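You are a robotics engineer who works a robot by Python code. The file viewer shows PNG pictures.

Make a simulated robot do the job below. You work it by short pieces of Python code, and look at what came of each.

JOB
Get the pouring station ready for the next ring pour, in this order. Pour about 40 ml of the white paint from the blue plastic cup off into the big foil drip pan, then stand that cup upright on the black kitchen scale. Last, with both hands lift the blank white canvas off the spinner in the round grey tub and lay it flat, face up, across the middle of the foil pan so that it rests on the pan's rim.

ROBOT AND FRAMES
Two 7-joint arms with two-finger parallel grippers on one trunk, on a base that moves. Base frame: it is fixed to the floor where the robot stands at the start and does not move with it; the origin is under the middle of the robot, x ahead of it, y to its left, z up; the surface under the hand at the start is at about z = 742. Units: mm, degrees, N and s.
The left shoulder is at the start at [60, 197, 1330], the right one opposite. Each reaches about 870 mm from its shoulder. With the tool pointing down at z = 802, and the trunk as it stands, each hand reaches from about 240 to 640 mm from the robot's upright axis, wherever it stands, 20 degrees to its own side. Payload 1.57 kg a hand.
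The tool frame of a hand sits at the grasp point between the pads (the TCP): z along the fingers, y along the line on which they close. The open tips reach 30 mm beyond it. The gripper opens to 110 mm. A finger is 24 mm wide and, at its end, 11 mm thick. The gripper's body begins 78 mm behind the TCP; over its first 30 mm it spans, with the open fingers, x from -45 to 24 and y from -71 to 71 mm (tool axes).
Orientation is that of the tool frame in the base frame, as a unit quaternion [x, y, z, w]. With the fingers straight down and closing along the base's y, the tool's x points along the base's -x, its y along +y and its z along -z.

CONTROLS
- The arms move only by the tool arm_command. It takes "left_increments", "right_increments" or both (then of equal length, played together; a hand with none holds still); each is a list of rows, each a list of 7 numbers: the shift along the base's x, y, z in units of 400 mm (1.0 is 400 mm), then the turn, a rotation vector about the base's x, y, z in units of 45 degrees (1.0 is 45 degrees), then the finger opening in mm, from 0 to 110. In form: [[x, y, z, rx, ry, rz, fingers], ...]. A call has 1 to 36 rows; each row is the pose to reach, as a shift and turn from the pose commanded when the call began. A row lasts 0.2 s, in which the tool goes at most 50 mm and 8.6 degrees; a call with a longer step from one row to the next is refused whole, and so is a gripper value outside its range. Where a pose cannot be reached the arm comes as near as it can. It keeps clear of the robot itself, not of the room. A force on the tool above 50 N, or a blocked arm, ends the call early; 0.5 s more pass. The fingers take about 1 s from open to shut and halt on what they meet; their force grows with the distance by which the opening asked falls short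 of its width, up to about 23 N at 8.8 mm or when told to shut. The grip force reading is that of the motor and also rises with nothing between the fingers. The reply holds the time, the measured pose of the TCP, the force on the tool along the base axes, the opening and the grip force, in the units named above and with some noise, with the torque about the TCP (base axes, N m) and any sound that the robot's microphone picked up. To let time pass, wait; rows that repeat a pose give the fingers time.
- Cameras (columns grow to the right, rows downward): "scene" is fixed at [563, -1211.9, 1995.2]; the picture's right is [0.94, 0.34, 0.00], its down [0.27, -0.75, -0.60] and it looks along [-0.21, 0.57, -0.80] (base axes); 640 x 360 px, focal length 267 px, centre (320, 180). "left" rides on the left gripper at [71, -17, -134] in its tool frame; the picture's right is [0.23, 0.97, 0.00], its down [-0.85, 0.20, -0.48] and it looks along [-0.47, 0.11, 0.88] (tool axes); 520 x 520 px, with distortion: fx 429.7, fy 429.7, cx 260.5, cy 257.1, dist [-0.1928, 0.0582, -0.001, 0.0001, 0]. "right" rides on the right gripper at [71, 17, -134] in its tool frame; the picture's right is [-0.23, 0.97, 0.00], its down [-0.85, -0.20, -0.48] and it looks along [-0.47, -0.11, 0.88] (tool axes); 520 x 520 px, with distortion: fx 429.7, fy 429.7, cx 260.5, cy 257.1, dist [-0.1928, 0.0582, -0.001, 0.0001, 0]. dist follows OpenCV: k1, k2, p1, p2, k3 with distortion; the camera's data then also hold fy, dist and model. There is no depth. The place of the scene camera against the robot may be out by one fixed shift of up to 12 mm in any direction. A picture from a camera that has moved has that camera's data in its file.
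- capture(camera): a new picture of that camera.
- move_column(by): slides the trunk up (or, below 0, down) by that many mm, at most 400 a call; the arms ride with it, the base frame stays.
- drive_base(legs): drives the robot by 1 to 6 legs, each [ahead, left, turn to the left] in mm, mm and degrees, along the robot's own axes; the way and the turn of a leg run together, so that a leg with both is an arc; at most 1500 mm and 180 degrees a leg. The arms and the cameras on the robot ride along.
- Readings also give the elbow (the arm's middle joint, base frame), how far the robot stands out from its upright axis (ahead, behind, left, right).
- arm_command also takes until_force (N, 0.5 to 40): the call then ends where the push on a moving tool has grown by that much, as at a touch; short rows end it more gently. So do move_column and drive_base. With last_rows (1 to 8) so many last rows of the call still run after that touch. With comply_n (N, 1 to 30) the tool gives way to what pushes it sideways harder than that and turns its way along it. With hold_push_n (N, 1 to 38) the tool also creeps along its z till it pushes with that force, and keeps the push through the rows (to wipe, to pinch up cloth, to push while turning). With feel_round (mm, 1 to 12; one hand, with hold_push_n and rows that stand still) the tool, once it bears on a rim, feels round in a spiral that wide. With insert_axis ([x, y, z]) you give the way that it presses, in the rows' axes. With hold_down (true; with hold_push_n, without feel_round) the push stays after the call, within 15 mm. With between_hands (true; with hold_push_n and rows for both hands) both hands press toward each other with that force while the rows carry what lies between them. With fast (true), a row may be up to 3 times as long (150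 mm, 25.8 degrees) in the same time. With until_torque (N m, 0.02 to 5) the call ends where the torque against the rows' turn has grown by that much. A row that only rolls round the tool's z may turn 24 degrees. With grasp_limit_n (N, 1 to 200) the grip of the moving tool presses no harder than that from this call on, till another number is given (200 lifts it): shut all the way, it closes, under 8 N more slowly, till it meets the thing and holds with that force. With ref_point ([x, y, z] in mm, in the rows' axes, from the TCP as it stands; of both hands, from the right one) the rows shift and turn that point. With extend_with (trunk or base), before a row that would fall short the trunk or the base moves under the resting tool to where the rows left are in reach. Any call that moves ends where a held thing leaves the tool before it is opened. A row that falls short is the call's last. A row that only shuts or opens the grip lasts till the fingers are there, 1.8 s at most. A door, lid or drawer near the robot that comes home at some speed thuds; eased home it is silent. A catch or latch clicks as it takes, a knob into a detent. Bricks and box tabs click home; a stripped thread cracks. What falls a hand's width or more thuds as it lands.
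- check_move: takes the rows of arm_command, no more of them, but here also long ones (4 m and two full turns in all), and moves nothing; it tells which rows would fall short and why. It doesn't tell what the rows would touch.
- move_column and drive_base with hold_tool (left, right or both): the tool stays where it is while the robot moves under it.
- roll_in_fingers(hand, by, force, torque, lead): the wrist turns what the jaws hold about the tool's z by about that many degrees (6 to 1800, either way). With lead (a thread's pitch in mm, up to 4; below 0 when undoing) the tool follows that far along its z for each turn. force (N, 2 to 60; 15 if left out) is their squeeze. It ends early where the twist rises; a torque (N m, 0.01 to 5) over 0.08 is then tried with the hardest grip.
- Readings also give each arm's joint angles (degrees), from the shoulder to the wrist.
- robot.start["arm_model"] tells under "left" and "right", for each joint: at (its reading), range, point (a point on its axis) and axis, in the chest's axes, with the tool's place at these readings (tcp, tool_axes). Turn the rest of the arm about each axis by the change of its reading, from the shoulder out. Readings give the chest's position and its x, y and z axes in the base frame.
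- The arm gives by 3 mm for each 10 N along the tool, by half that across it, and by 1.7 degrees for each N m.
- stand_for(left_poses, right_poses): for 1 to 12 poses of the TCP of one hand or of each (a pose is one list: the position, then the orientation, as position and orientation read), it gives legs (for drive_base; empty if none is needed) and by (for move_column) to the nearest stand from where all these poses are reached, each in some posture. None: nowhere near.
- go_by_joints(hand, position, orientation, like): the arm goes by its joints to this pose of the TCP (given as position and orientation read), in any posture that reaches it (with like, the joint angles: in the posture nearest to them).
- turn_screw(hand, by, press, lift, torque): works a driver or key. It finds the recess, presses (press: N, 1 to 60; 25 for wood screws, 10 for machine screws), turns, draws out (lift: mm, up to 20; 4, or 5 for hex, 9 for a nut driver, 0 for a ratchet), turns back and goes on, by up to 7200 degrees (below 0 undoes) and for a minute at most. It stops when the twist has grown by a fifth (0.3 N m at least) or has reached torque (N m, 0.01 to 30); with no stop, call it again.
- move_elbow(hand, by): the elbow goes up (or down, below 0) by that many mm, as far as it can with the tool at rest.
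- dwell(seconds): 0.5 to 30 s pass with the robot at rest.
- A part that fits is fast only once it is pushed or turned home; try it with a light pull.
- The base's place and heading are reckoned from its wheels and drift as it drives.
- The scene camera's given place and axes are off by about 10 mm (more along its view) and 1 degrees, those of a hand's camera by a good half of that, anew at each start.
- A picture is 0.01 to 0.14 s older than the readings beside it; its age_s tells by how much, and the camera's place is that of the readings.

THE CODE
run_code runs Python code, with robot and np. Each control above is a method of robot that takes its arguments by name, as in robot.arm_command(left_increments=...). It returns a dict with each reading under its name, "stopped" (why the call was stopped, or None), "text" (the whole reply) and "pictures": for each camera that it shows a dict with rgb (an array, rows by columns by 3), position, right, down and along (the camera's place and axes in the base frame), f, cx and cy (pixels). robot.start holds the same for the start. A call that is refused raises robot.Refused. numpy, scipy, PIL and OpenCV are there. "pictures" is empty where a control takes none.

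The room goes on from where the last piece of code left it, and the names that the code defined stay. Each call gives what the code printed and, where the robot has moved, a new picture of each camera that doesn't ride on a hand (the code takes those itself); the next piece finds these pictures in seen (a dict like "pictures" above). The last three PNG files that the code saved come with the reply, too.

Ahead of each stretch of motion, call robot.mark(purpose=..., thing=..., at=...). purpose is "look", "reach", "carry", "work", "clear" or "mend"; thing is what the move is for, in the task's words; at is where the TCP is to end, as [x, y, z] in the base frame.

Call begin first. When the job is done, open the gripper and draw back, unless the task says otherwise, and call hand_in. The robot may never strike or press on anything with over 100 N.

Request:
begin()

```text
The code runs in /workdir/runs/start0.
time_s: 0.0
left_position: [437.9, 292.7, 1115.4]
left_orientation: [0.0, 1.0, 0.0, -0.002]
left_force: [0.2, 0.7, 0.1]
left_wrist_torque: [0.02, 0.01, 0.0]
left_opening: 109.9
left_finger_force: 0.0
left_joint angles: [21.4, 28.0, 8.3, 115.9, -6.5, 36.5, -8.8]
left_elbow: [222.8, 258.0, 1587.5]
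right_position: [305.0, -331.5, 1182.3]
right_orientation: [-0.001, 1.0, 0.0, -0.001]
right_force: [-0.2, 1.0, 0.4]
right_wrist_torque: [0.0, -0.01, 0.0]
right_opening: 110.0
right_finger_force: 0.1
right_joint angles: [6.1, 2.7, -23.3, 136.9, 1.6, 40.6, -30.5]
right_elbow: [106.6, -215.6, 1637.6]
trunk travel left (down, up): [-825.0, 165.0]
robot x, y, heading: [-2.3, 1.1, 0.2]
stands out: [487.0, 289.0, 364.0, 402.0]
chest position: [2.4, 0.1, 1327.3]
chest axes: [[1.0, 0.0, -0.0017], [0.0, 1.0, 0.0], [0.0017, 0.0, 1.0]]
at 0 s; pictures: scene
```

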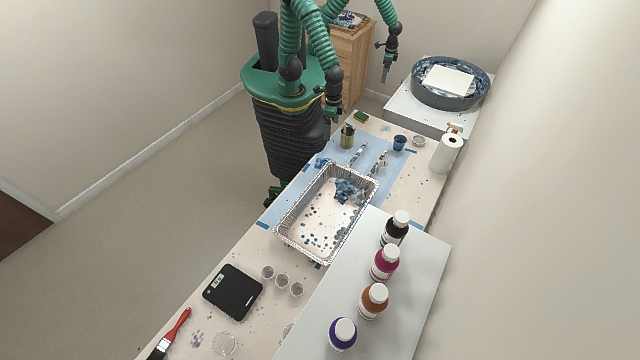

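```python
from PIL import Image
import cv2
print(robot.start.keys())
P={}
for c in ['scene','left','right']:
    r=robot.capture(camera=c)
    P[c]=r['pictures'][c]
    print({k:v for k,v in P[c].items() if k!='rgb'})
Image.fromarray(P['scene']['rgb']).resize((1920,1080),Image.LANCZOS).save('s.png')
Image.fromarray(P['left']['rgb']).resize((1040,1040),Image.LANCZOS).save('l.png')
Image.fromarray(P['right']['rgb']).resize((1040,1040),Image.LANCZOS).save('r.png')
print(robot.start['arm_model'])
```

```text
dict_keys(['stopped', 'text', 'time_s', 'left_position', 'left_orientation', 'left_force', 'left_wrist_torque', 'left_opening', 'left_finger_force', 'left_joint angles', 'left_elbow', 'right_position', 'right_orientation', 'right_force', 'right_wrist_torque', 'right_opening', 'right_finger_force', 'right_joint angles', 'right_elbow', 'trunk travel left (down, up)', 'robot x, y, heading', 'stands out', 'chest position', 'chest axes', 'pictures', 'arm_model'])
{'position': array([  563. , -1211.9,  1995.2]), 'right': array([0.9402, 0.3407, 0.    ]), 'down': array([ 0.2714, -0.7489, -0.6045]), 'along': array([-0.206 ,  0.5684, -0.7966]), 'f': 267.2, 'cx': 320.0, 'cy': 180.0, 'age_s': 0.113}
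{'position': array([ 366.7,  276.8, 1248.3]), 'right': array([-2.273e-01,  9.738e-01, -9.000e-04]), 'down': array([0.8557, 0.2001, 0.4773]), 'along': array([ 0.4651,  0.1077, -0.8787]), 'f': 429.7, 'cx': 260.5, 'cy': 257.1, 'fy': 429.7, 'dist': array([-1.928e-01,  5.820e-02, -1.000e-03,  1.000e-04,  0.000e+00]), 'model': 'radial', 'age_s': 0.049}
{'position': array([ 233.9, -315.1, 1315.2]), 'right': array([2.271e-01, 9.738e-01, 7.000e-04]), 'down': array([ 0.8555, -0.1998,  0.4778]), 'along': array([ 0.4655, -0.108 , -0.8785]), 'f': 429.7, 'cx': 260.5, 'cy': 257.1, 'fy': 429.7, 'dist': array([-1.928e-01,  5.820e-02, -1.000e-03,  1.000e-04,  0.000e+00]), 'model': 'radial', 'age_s': 0.033}
{'left': {'at': [21.41, 27.97, 8.32, 115.9, -6.54, 36.51, -8.79], 'range': [[-129.0, 129.0], [-18.0, 155.0], [-147.0, 147.0], [2.0, 147.0], [-164.0, 164.0], [-115.0, 115.0], [-172.0, 172.0]], 'point': [[57.9, 197.2, -98.9], [57.8, 197.2, 1.1], [98.3, 213.1, 83.4], [223.7, 256.9, 259.2], [309.5, 274.2, 200.8], [433.6, 293.4, 32.0], [433.7, 293.4, -38.0]], 'axis': [[-0.0017, 0.0, 1.0], [-0.365, 0.931, -0.0006], [-0.4352, -0.1712, -0.8839], [-0.2421, 0.9678, -0.0683], [-0.5899, -0.091, 0.8023], [-0.1528, 0.9883, -0.0003], [-0.0024, 0.0, 1.0]], 'slides': [False, False, False, False, False, False, False], 'tcp': [434.2, 293.4, -211.0], 'tool_axes': [[-1.0, -0.0001, -0.0024], [-0.0001, 1.0, 0.0], [0.0024, 0.0, -1.0]]}, 'right': {'at': [6.05, 2.66, -23.26, 136.91, 1.65, 40.63, -30.54], 'range': [[-129.0, 129.0], [-18.0, 155.0], [-147.0, 147.0], [2.0, 147.0], [-164.0, 164.0], [-115.0, 115.0], [-172.0, 172.0]], 'point': [[57.9, -197.2, -98.9], [57.8, -197.2, 1.1], [61.9, -197.6, 94.2], [102.5, -216.1, 309.9], [181.8, -261.6, 258.1], [300.2, -331.3, 98.7], [300.4, -331.2, 28.7]], 'axis': [[0.0017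, 0.0, -1.0], [0.1055, 0.9944, 0.0002], [0.0444, -0.0049, 0.999], [0.4893, 0.872, -0.0175], [0.5626, -0.3309, -0.7576], [0.5082, 0.8612, 0.0013], [0.0023, 0.0001, -1.0]], 'slides': [False, False, False, False, False, False, False], 'tcp': [300.8, -331.2, -144.3], 'tool_axes': [[-1.0, 0.0001, -0.0023], [0.0001, 1.0, 0.0001], [0.0023, 0.0001, -1.0]]}}
at 0 s; pictures: s.png, l.png, r.png
```

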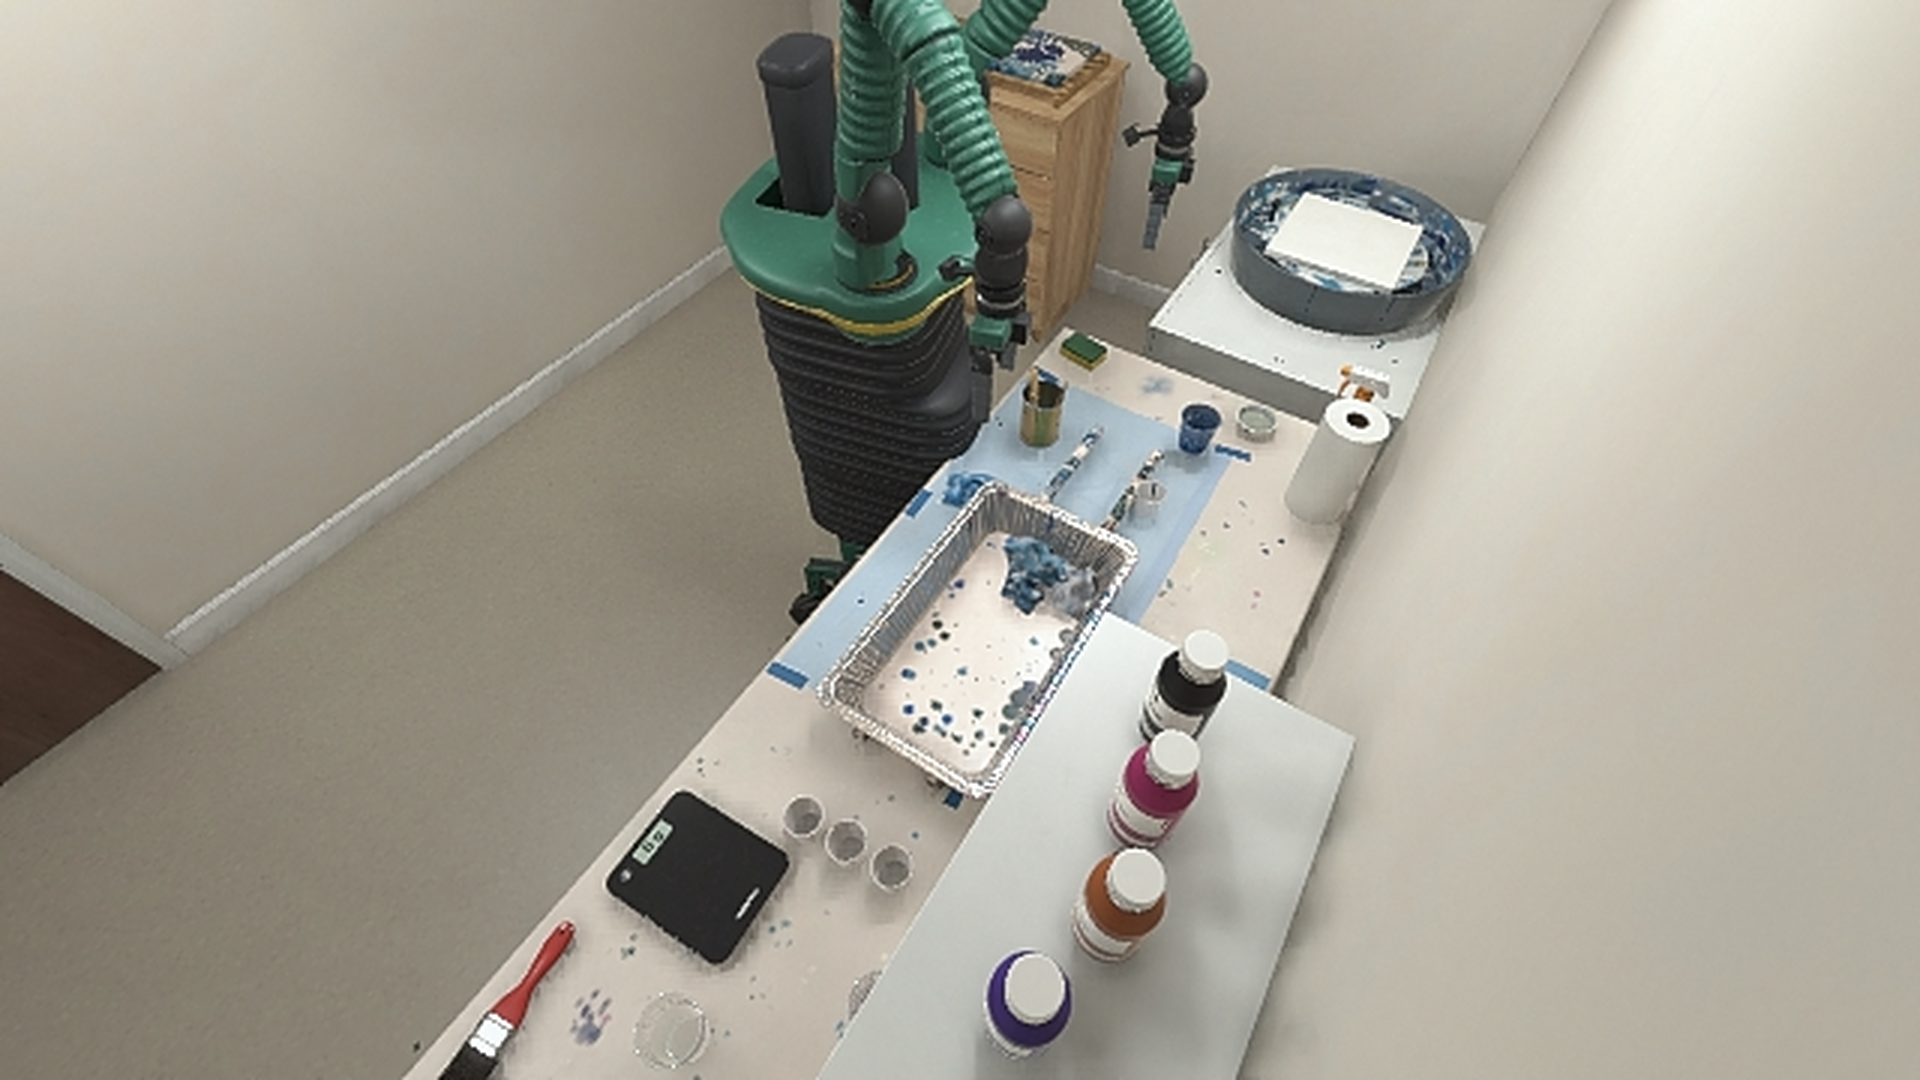

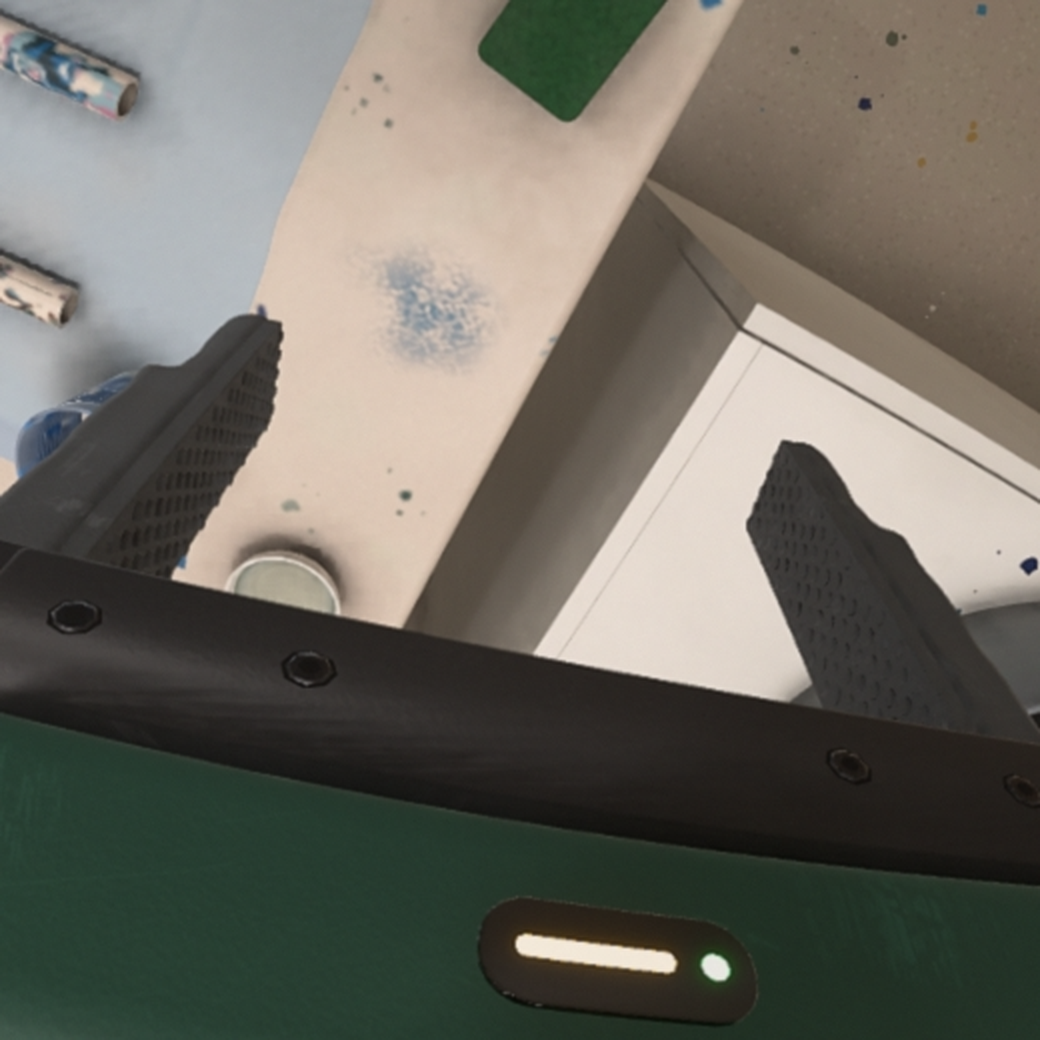

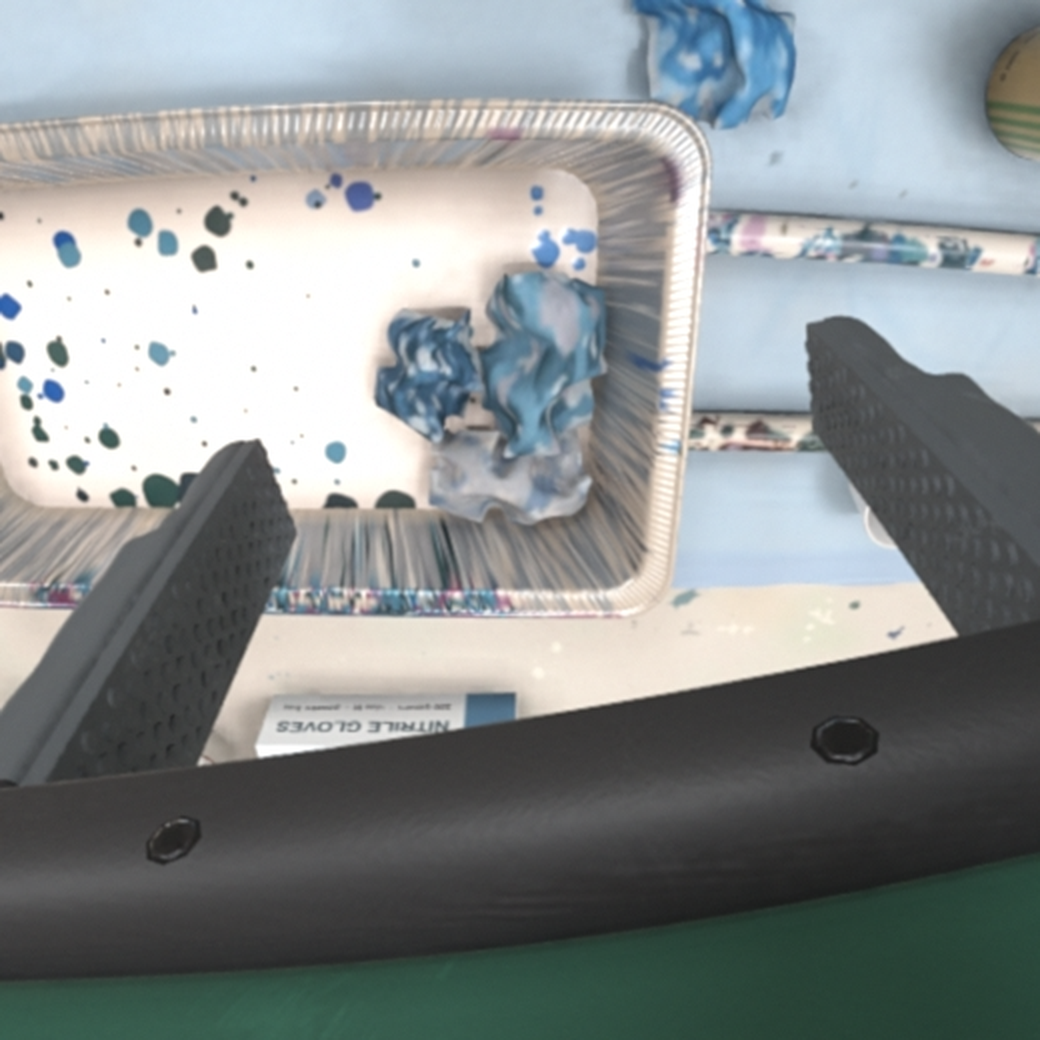

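```python
from scipy.spatial.transform import Rotation as R
from PIL import ImageDraw
def cap(c,n=1):
    ps=[robot.capture(camera=c)['pictures'][c] for i in range(n)]
    p=dict(ps[-1]); p['rgb']=np.mean([q['rgb'].astype(float) for q in ps],0).round().astype(np.uint8)
    return p
def ray(p,u,v):
    if 'dist' in p:
        K=np.array([[p['f'],0,p['cx']],[0,p.get('fy',p['f']),p['cy']],[0,0,1.]])
        x,y=cv2.undistortPointsIter(np.array([[[u,v]]],float),K,np.array(p['dist']),None,None,(3,100,1e-9))[0,0]
    else:
        x=(u-p['cx'])/p['f'];y=(v-p['cy'])/p['f']
    d=np.array(p['along'])+x*np.array(p['right'])+y*np.array(p['down'])
    return np.array(p['position'],float),d/np.linalg.norm(d)
def atz(p,u,v,z):
    o,d=ray(p,u,v); return o+d*(z-o[2])/d[2]
def proj(p,X):
    X=np.atleast_2d(np.array(X,float))-p['position']
    c=np.stack([X@p['right'],X@p['down'],X@p['along']],1)
    x=c[:,0]/c[:,2];y=c[:,1]/c[:,2]
    if 'dist' in p:
        k1,k2,p1,p2,k3=p['dist'];r2=x*x+y*y;s=1+k1*r2+k2*r2*r2+k3*r2**3
        x,y=x*s+2*p1*x*y+p2*(r2+2*x*x),y*s+p1*(r2+2*y*y)+2*p2*x*y
    return np.stack([p['cx']+p['f']*x,p['cy']+p['f']*y],1)
def tri(*obs):
    A=np.zeros((3,3));b=np.zeros(3);rs=[]
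    for p,u,v in obs:
        o,d=ray(p,u,v);M=np.eye(3)-np.outer(d,d);A+=M;b+=M@o;rs.append((o,M))
    X=np.linalg.solve(A,b)
    return X,[round(float(np.linalg.norm(M@(X-o))),1) for o,M in rs]
def crop(p,box,s,name,pts=None,grid=10,gain=1,lines=None):
    a=np.clip(p['rgb'].astype(float)*gain,0,255).astype(np.uint8)
    im=Image.fromarray(a).crop(box).resize(((box[2]-box[0])*s,(box[3]-box[1])*s),Image.BICUBIC)
    d=ImageDraw.Draw(im)
    f=lambda u,v:((u-box[0]+.5)*s,(v-box[1]+.5)*s)
    if grid:
        for u in range(-(-box[0]//grid)*grid,box[2],grid):
            x=f(u,0)[0]; d.line([(x,0),(x,8)],fill='red'); d.text((x+2,8),str(u),fill='red')
        for v in range(-(-box[1]//grid)*grid,box[3],grid):
            y=f(0,v)[1]; d.line([(0,y),(8,y)],fill='red'); d.text((10,y-4),str(v),fill='red')
    if pts is not None:
        for u,v in pts:
            x,y=f(u,v); d.ellipse([x-1.5,y-1.5,x+1.5,y+1.5],fill=(255,0,0))
    if lines is not None:
        for L in lines:
            d.line([f(u,v) for u,v in L],fill=(0,255,0))
    im.save(name)
np.set_printoptions(precision=2,suppress=True)
S0=cap('scene',8);L0=cap('left',4);R0=cap('right',4)
crop(S0,(330,100,470,200),10,'a.png')
crop(S0,(375,40,505,145),10,'b.png')
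crop(S0,(190,150,390,330),7,'c.png')
```

```text
at 0 s; pictures: a.png, b.png, c.png
```

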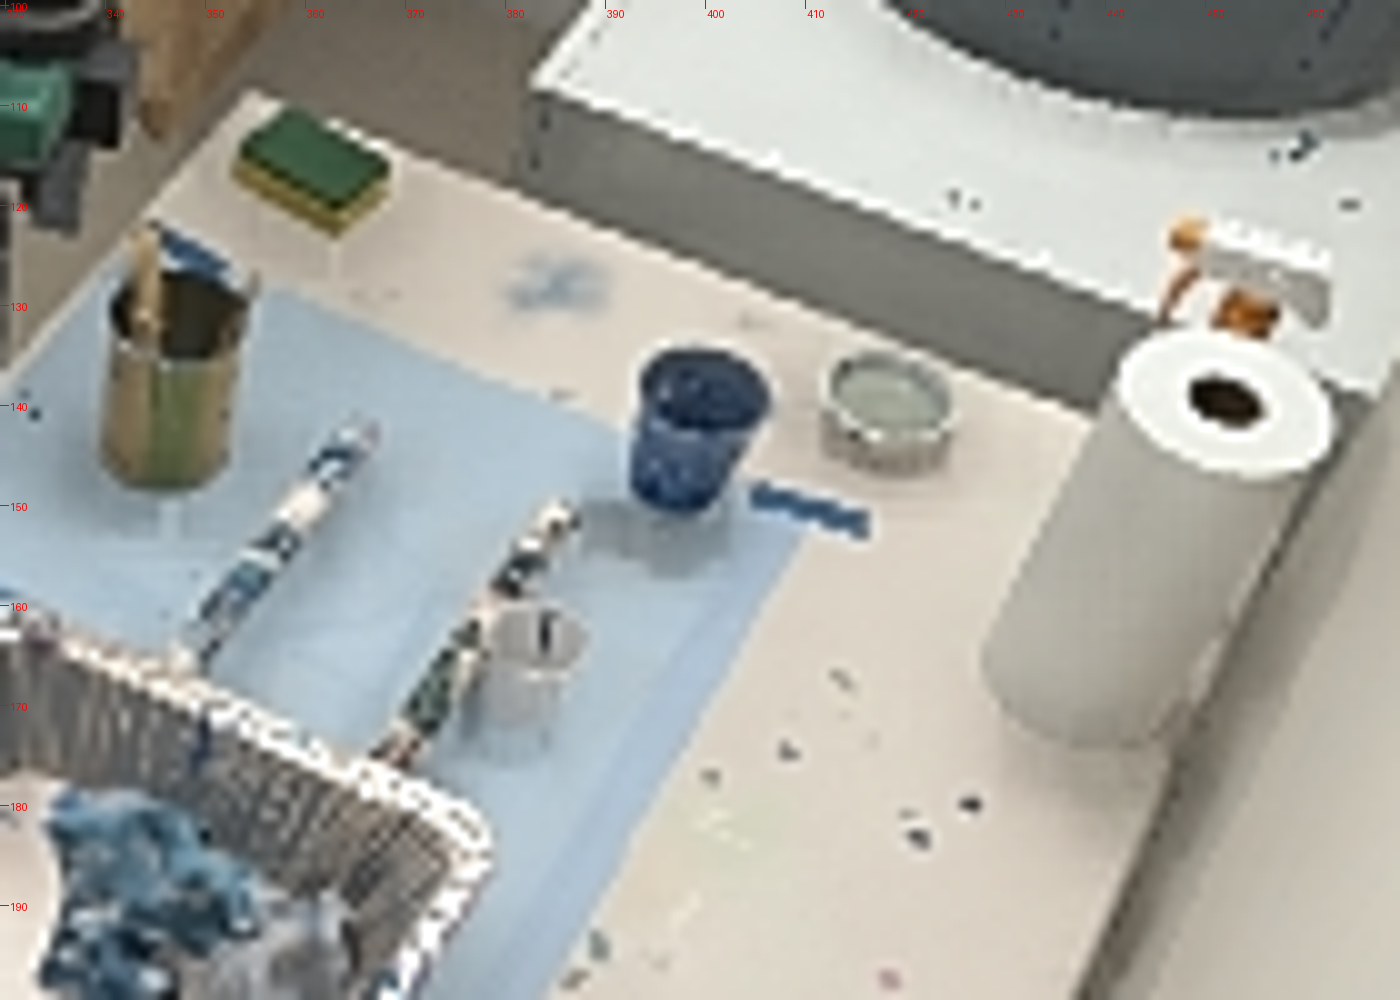

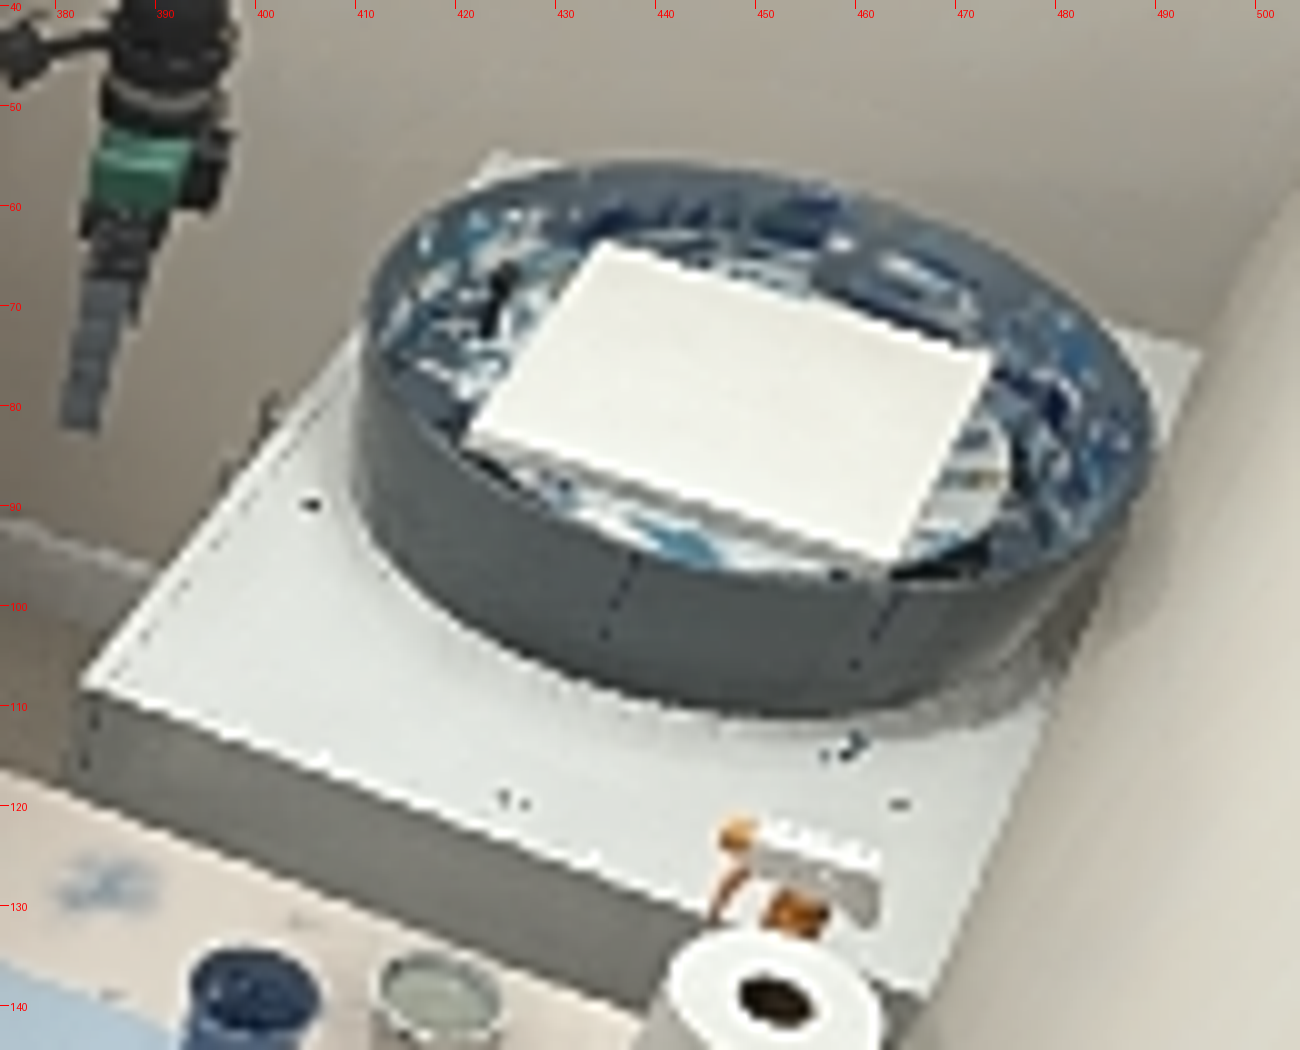

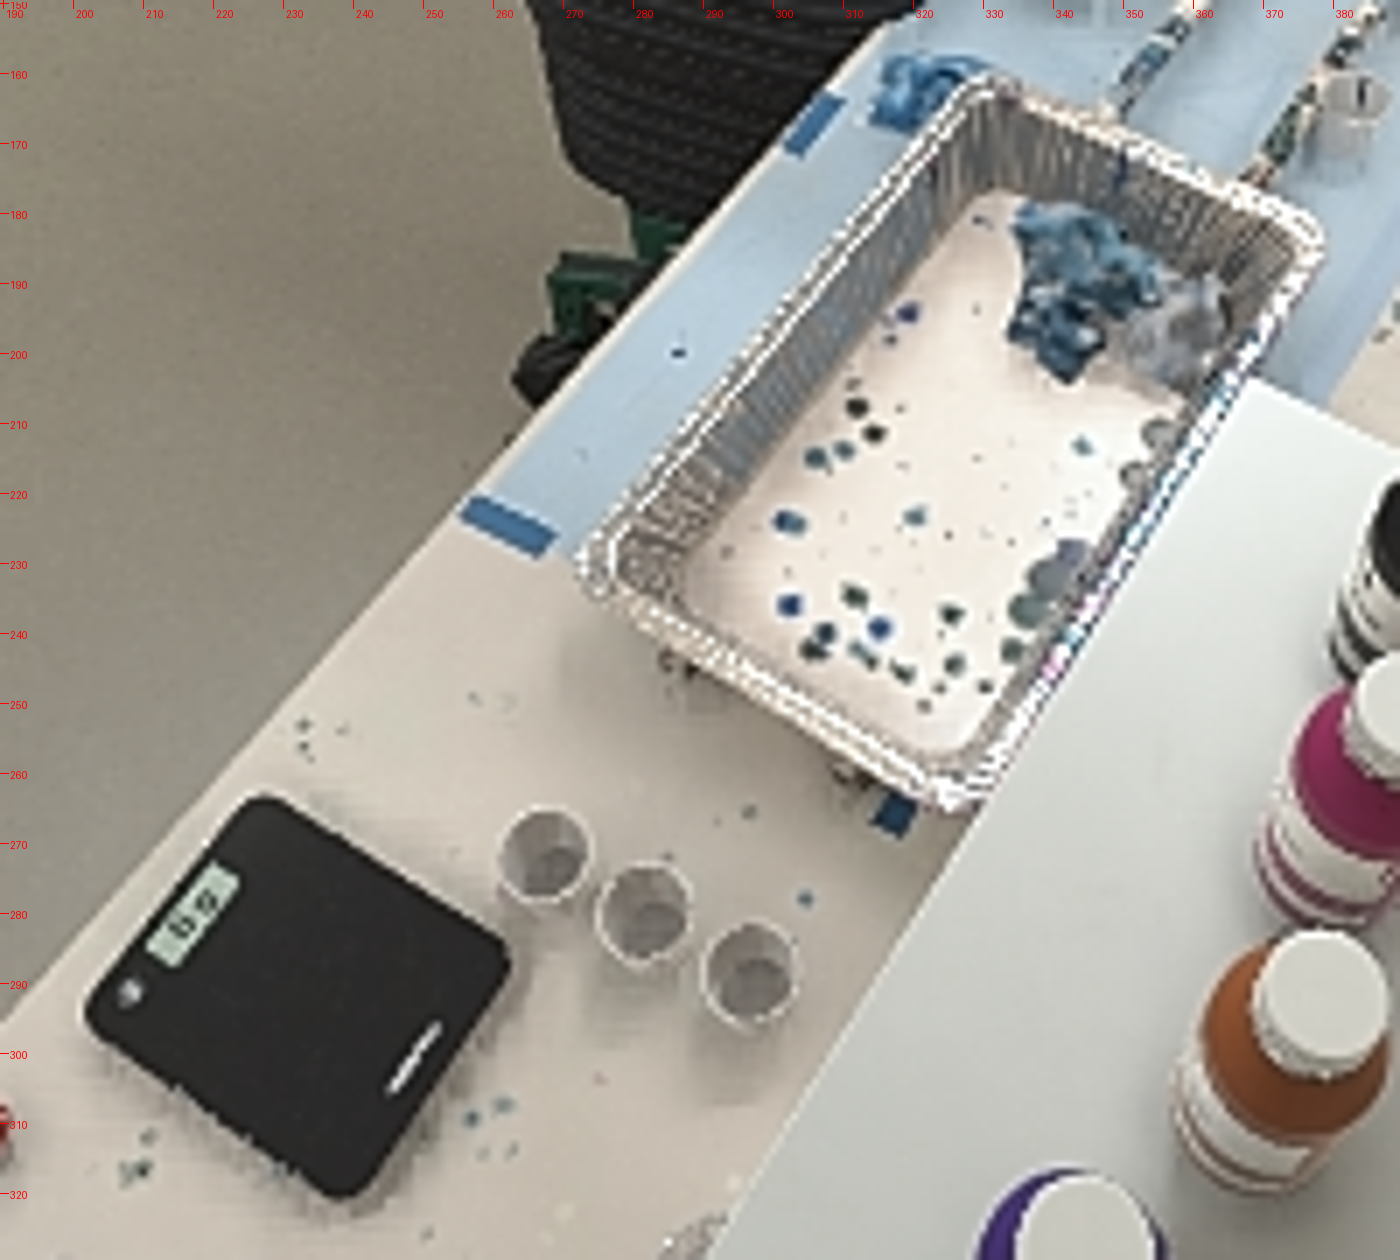

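```python
h=lambda u,v:(u/2-.25,v/2-.25)
cR=[((359,196),(319.3,194.2)),((218,221),(312,207.6)),((204,258),(314.6,211.4)),((139,222),(306,214.9)),((167,243),(310.2,213.8)),((336,452),(344,213.2)),((159,353),(320.3,223.3)),((9,306),(302.3,235.9)),((53,390),(315.2,239.2)),((58,351),(311.7,234.6)),((109,437),(325.4,237.1))]
cL=[((430,310),(385,128)),((128,98),(366,143)),((68,305),(386,151)),((757,305),(382.7,107.5)),((1030,565),(405.5,90)),((568,122),(368.3,115.7)),((478,50),(363,120.3))]
for a,b in cR: print(tri((R0,*h(*a)),(S0,*b)))
for a,b in cL: print(tri((L0,*h(*a)),(S0,*b)))
for n,u,v,z in [('cup base',397.3,147.5,742),('cup rim',399.9,138.2,830),('cup rim',399.9,138.2,820),('clear',380,169,742),('can',346,144,742),('tin',418,143.5,742),('roll',439,166,742),('tablecorner',354.5,108.5,742),('edge',190,295,742),
 ('sc',226.5,261.5,762),('sc',264,286,762),('sc',238.5,323,762),('sc',200,294.5,762),('cupA',267.5,271.5,790),('cupB',281.5,280,790),('cupC',296.5,288.7,790),
 ('pan',330,159,850),('pan',381,182,850),('pan',327,267,850),('pan',269,231,850)]:
    print(n,atz(S0,u,v,z))
print(proj(S0,[[437.9,292.7-60,1085],[437.9,292.7+60,1085],[305,-331.5-60,1152],[305,-331.5+60,1152]]))
crop(L0,(0,140,180,320),6,'a.png',grid=20)
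crop(S0,(300,30,420,160),9,'b.png',pts=proj(S0,[[437.9,292.7-60,1085],[437.9,292.7+60,1085],[305,-331.5-60,1152],[305,-331.5+60,1152]]))
```

```text
(array([ 278.89, -430.24,  769.42]), [3.1, 3.1])
(array([ 270.68, -523.47,  766.61]), [2.6, 2.6])
(array([ 291.32, -540.84,  766.63]), [1.9, 1.9])
(array([ 256.7 , -575.56,  765.68]), [2.4, 2.4])
(array([ 274.94, -562.  ,  766.  ]), [2.3, 2.3])
(array([ 441.98, -498.79,  769.42]), [2.9, 2.9])
(array([ 343.73, -596.52,  766.26]), [2.0, 2.0])
(array([ 282.92, -692.41,  764.12]), [2.0, 2.0])
(array([ 349.07, -687.29,  764.6 ]), [1.4, 1.4])
(array([ 323.69, -670.1 ,  764.42]), [1.2, 1.2])
(array([ 393.12, -659.96,  766.  ]), [1.5, 1.5])
(array([508.55, 253.59, 747.25]), [1.0, 1.0])
(array([421.22,  63.31, 751.32]), [0.8, 0.8])
(array([553.75,  33.13, 753.13]), [4.0, 4.0])
(array([452.15, 432.84, 774.88]), [3.3, 3.3])
(array([569.54, 676.22, 790.26]), [0.7, 0.7])
(array([379.66, 304.41, 777.75]), [6.3, 6.3])
(array([355.53, 251.52, 771.15]), [6.0, 6.0])
cup base [620.17 101.93 742.  ]
cup rim [617.25  95.04 830.  ]
cup rim [617.72 106.26 820.  ]
clear [ 553.18 -114.56  742.  ]
can [298.26  19.04 742.  ]
tin [741.6  184.58 742.  ]
roll [888.22  32.2  742.  ]
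tablecorner [252.63 392.57 742.  ]
edge [  -85.23 -1116.65   742.  ]
sc [  -5.49 -934.39  762.  ]
sc [ 211.53 -974.04  762.  ]
sc [  180.39 -1141.79   762.  ]
sc [  -35.06 -1101.54   762.  ]
cupA [ 205.39 -917.68  790.  ]
cupB [ 280.33 -930.25  790.  ]
cupC [ 356.9  -941.65  790.  ]
pan [ 269.25 -233.46  850.  ]
pan [ 578.26 -296.21  850.  ]
pan [ 455.79 -827.47  850.  ]
pan [ 144.02 -759.3   850.  ]
[[383.67  83.86]
 [387.68  73.22]
 [328.29 140.81]
 [336.51 123.87]]
at 0 s; pictures: a.png, b.png
```

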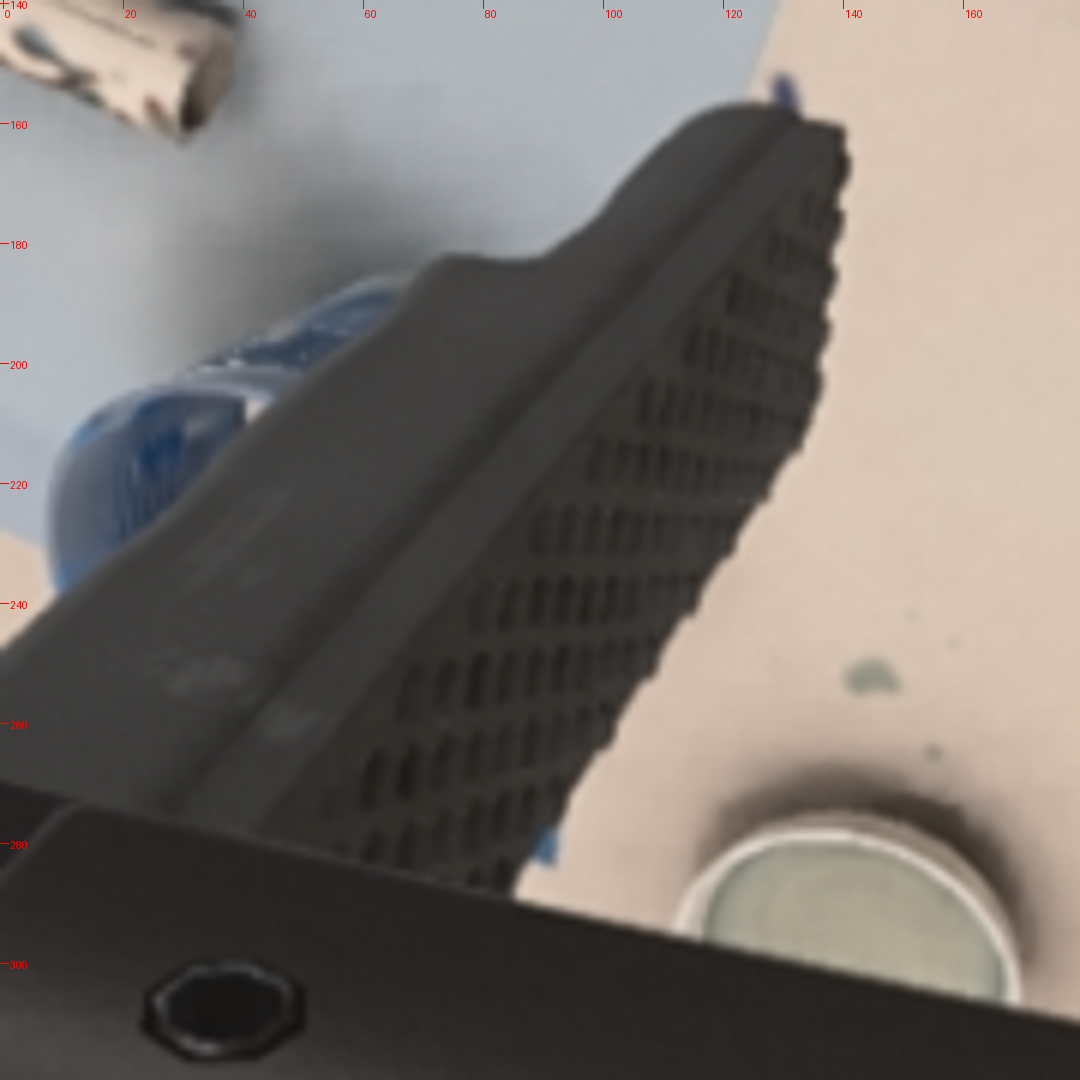

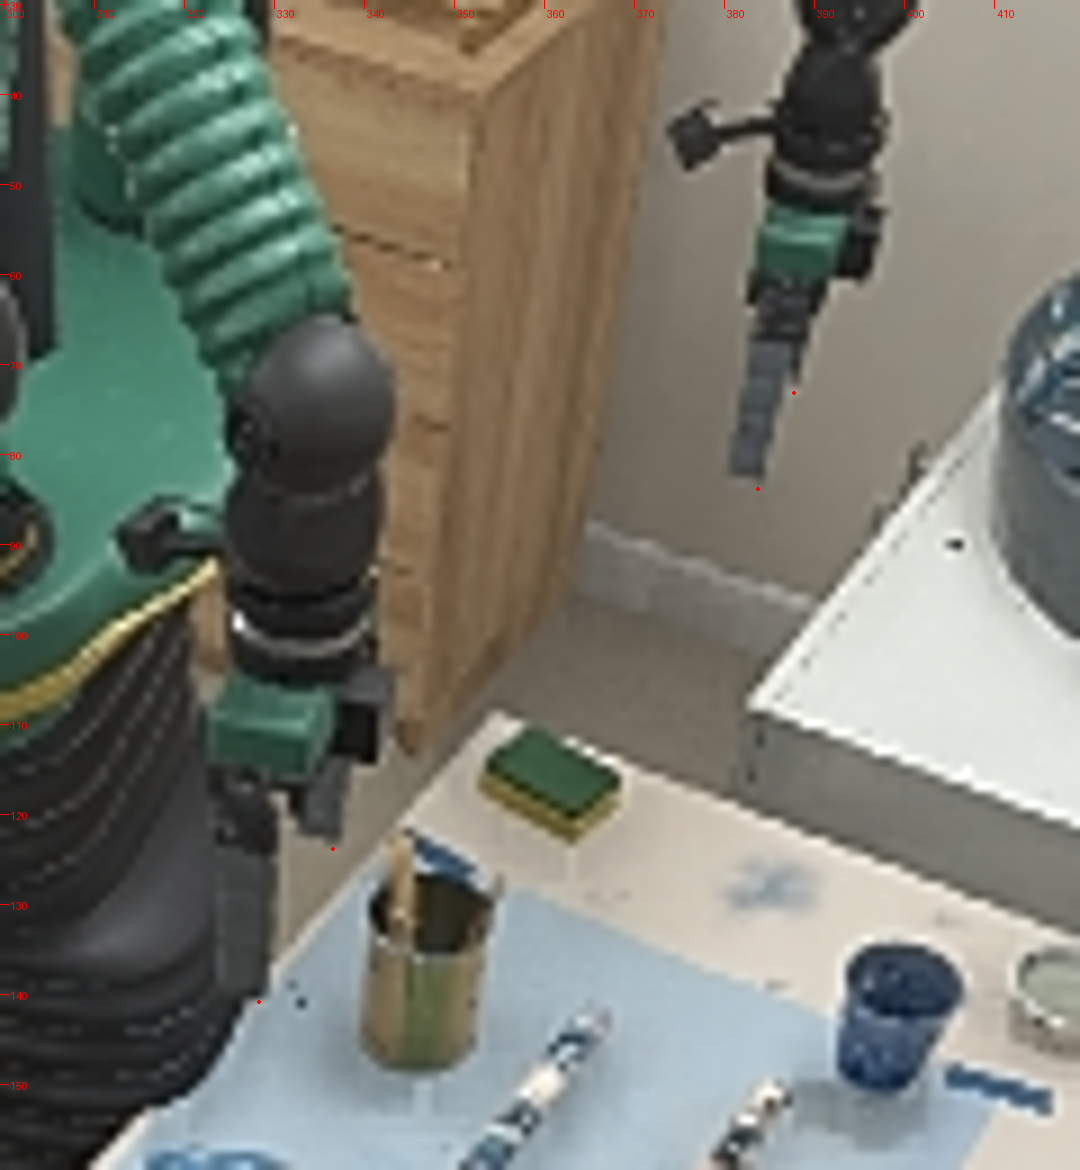

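```python
def fixS(p):
    p=dict(p);p['cx']=320-1.3;p['cy']=180-1.2;return p
S=fixS(S0)
for a,b in cR[::3]: print(tri((R0,*h(*a)),(S,*b)))
for a,b in cL: print(tri((L0,*h(*a)),(S,*b)))
def top(p,z,xr,yr,s,name,grid=100,pts=None,lines=None,gain=1):
    xs=np.arange(xr[1],xr[0],-s);ys=np.arange(yr[1],yr[0],-s)
    Y,X=np.meshgrid(ys,xs)
    W=np.stack([X.ravel(),Y.ravel(),np.full(X.size,z)],1)
    uv=proj(p,W).astype(np.float32)
    uv[((W-p['position'])@p['along'])<1]=-10
    im=cv2.remap(np.clip(p['rgb']*float(gain),0,255).astype(np.uint8),uv[:,0].reshape(X.shape),uv[:,1].reshape(X.shape),cv2.INTER_CUBIC)
    im=Image.fromarray(im);d=ImageDraw.Draw(im,'RGBA')
    f=lambda x,y:((yr[1]-y)/s,(xr[1]-x)/s)
    for x in range(-(-xr[0]//grid)*grid,xr[1],grid):
        d.line([f(x,yr[0]),f(x,yr[1])],fill=(255,0,0,70));d.text((2,f(x,0)[1]),str(x),fill='red')
    for y in range(-(-yr[0]//grid)*grid,yr[1],grid):
        d.line([f(xr[0],y),f(xr[1],y)],fill=(255,0,0,70));d.text((f(0,y)[0],2),str(y),fill='red')
    if pts is not None:
        for q in pts:
            x,y=f(q[0],q[1]);d.ellipse([x-2,y-2,x+2,y+2],fill=(0,255,0))
    if lines is not None:
        for L in lines: d.line([f(q[0],q[1]) for q in L],fill=(0,200,0))
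    im.save(name)
top(S,742,(-300,1300),(-1400,1300),1.6,'a.png')
top(S,0,(-1500,1300),(-1800,2200),2.6,'b.png',grid=200)
crop(S0,(220,0,420,220),6,'c.png',gain=1.5)
cv=[(434.5,63.2),(473.8,74.8),(464,95),(421.3,82)]
for z in [820,850,880,910]:
    C=np.array([atz(S,*q,z) for q in cv]);print(z,C.mean(0),np.linalg.norm(C-np.roll(C,-1,0),axis=1));print(C)
```

```text
(array([ 283.01, -430.87,  760.39]), [0.4, 0.4])
(array([ 260.53, -577.44,  759.14]), [1.3, 1.3])
(array([ 348.14, -598.68,  759.79]), [1.3, 1.3])
(array([ 327.81, -672.53,  758.85]), [2.2, 2.2])
(array([515.37, 254.07, 737.31]), [3.0, 3.0])
(array([426.57,  61.15, 744.89]), [3.8, 3.8])
(array([560.03,  30.35, 746.65]), [7.8, 7.8])
(array([458.83, 438.94, 760.76]), [0.8, 0.8])
(array([580.65, 696.92, 767.99]), [2.0, 2.0])
(array([384.96, 305.84, 768.02]), [1.3, 1.3])
(array([360.56, 251.77, 762.78]), [0.8, 0.8])
820 [867.09 884.89 820.  ] [313.46 307.24 316.75 317.31]
[[ 747.6  1072.41  820.  ]
 [1053.16 1002.46  820.  ]
 [ 989.22  701.95  820.  ]
 [ 678.36  762.75  820.  ]]
850 [859.32 831.36 850.  ] [305.46 299.4  308.67 309.21]
[[ 742.89 1014.1   850.  ]
 [1040.65  945.93  850.  ]
 [ 978.34  653.09  850.  ]
 [ 675.41  712.34  850.  ]]
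880 [851.56 777.84 880.  ] [297.46 291.55 300.58 301.11]
[[ 738.18  955.78  880.  ]
 [1028.14  889.4   880.  ]
 [ 967.46  604.23  880.  ]
 [ 672.47  661.94  880.  ]]
910 [843.8  724.31 910.  ] [289.46 283.71 292.5  293.01]
[[ 733.46  897.47  910.  ]
 [1015.62  832.88  910.  ]
 [ 956.58  555.38  910.  ]
 [ 669.52  611.53  910.  ]]
at 0 s; pictures: a.png, b.png, c.png
```

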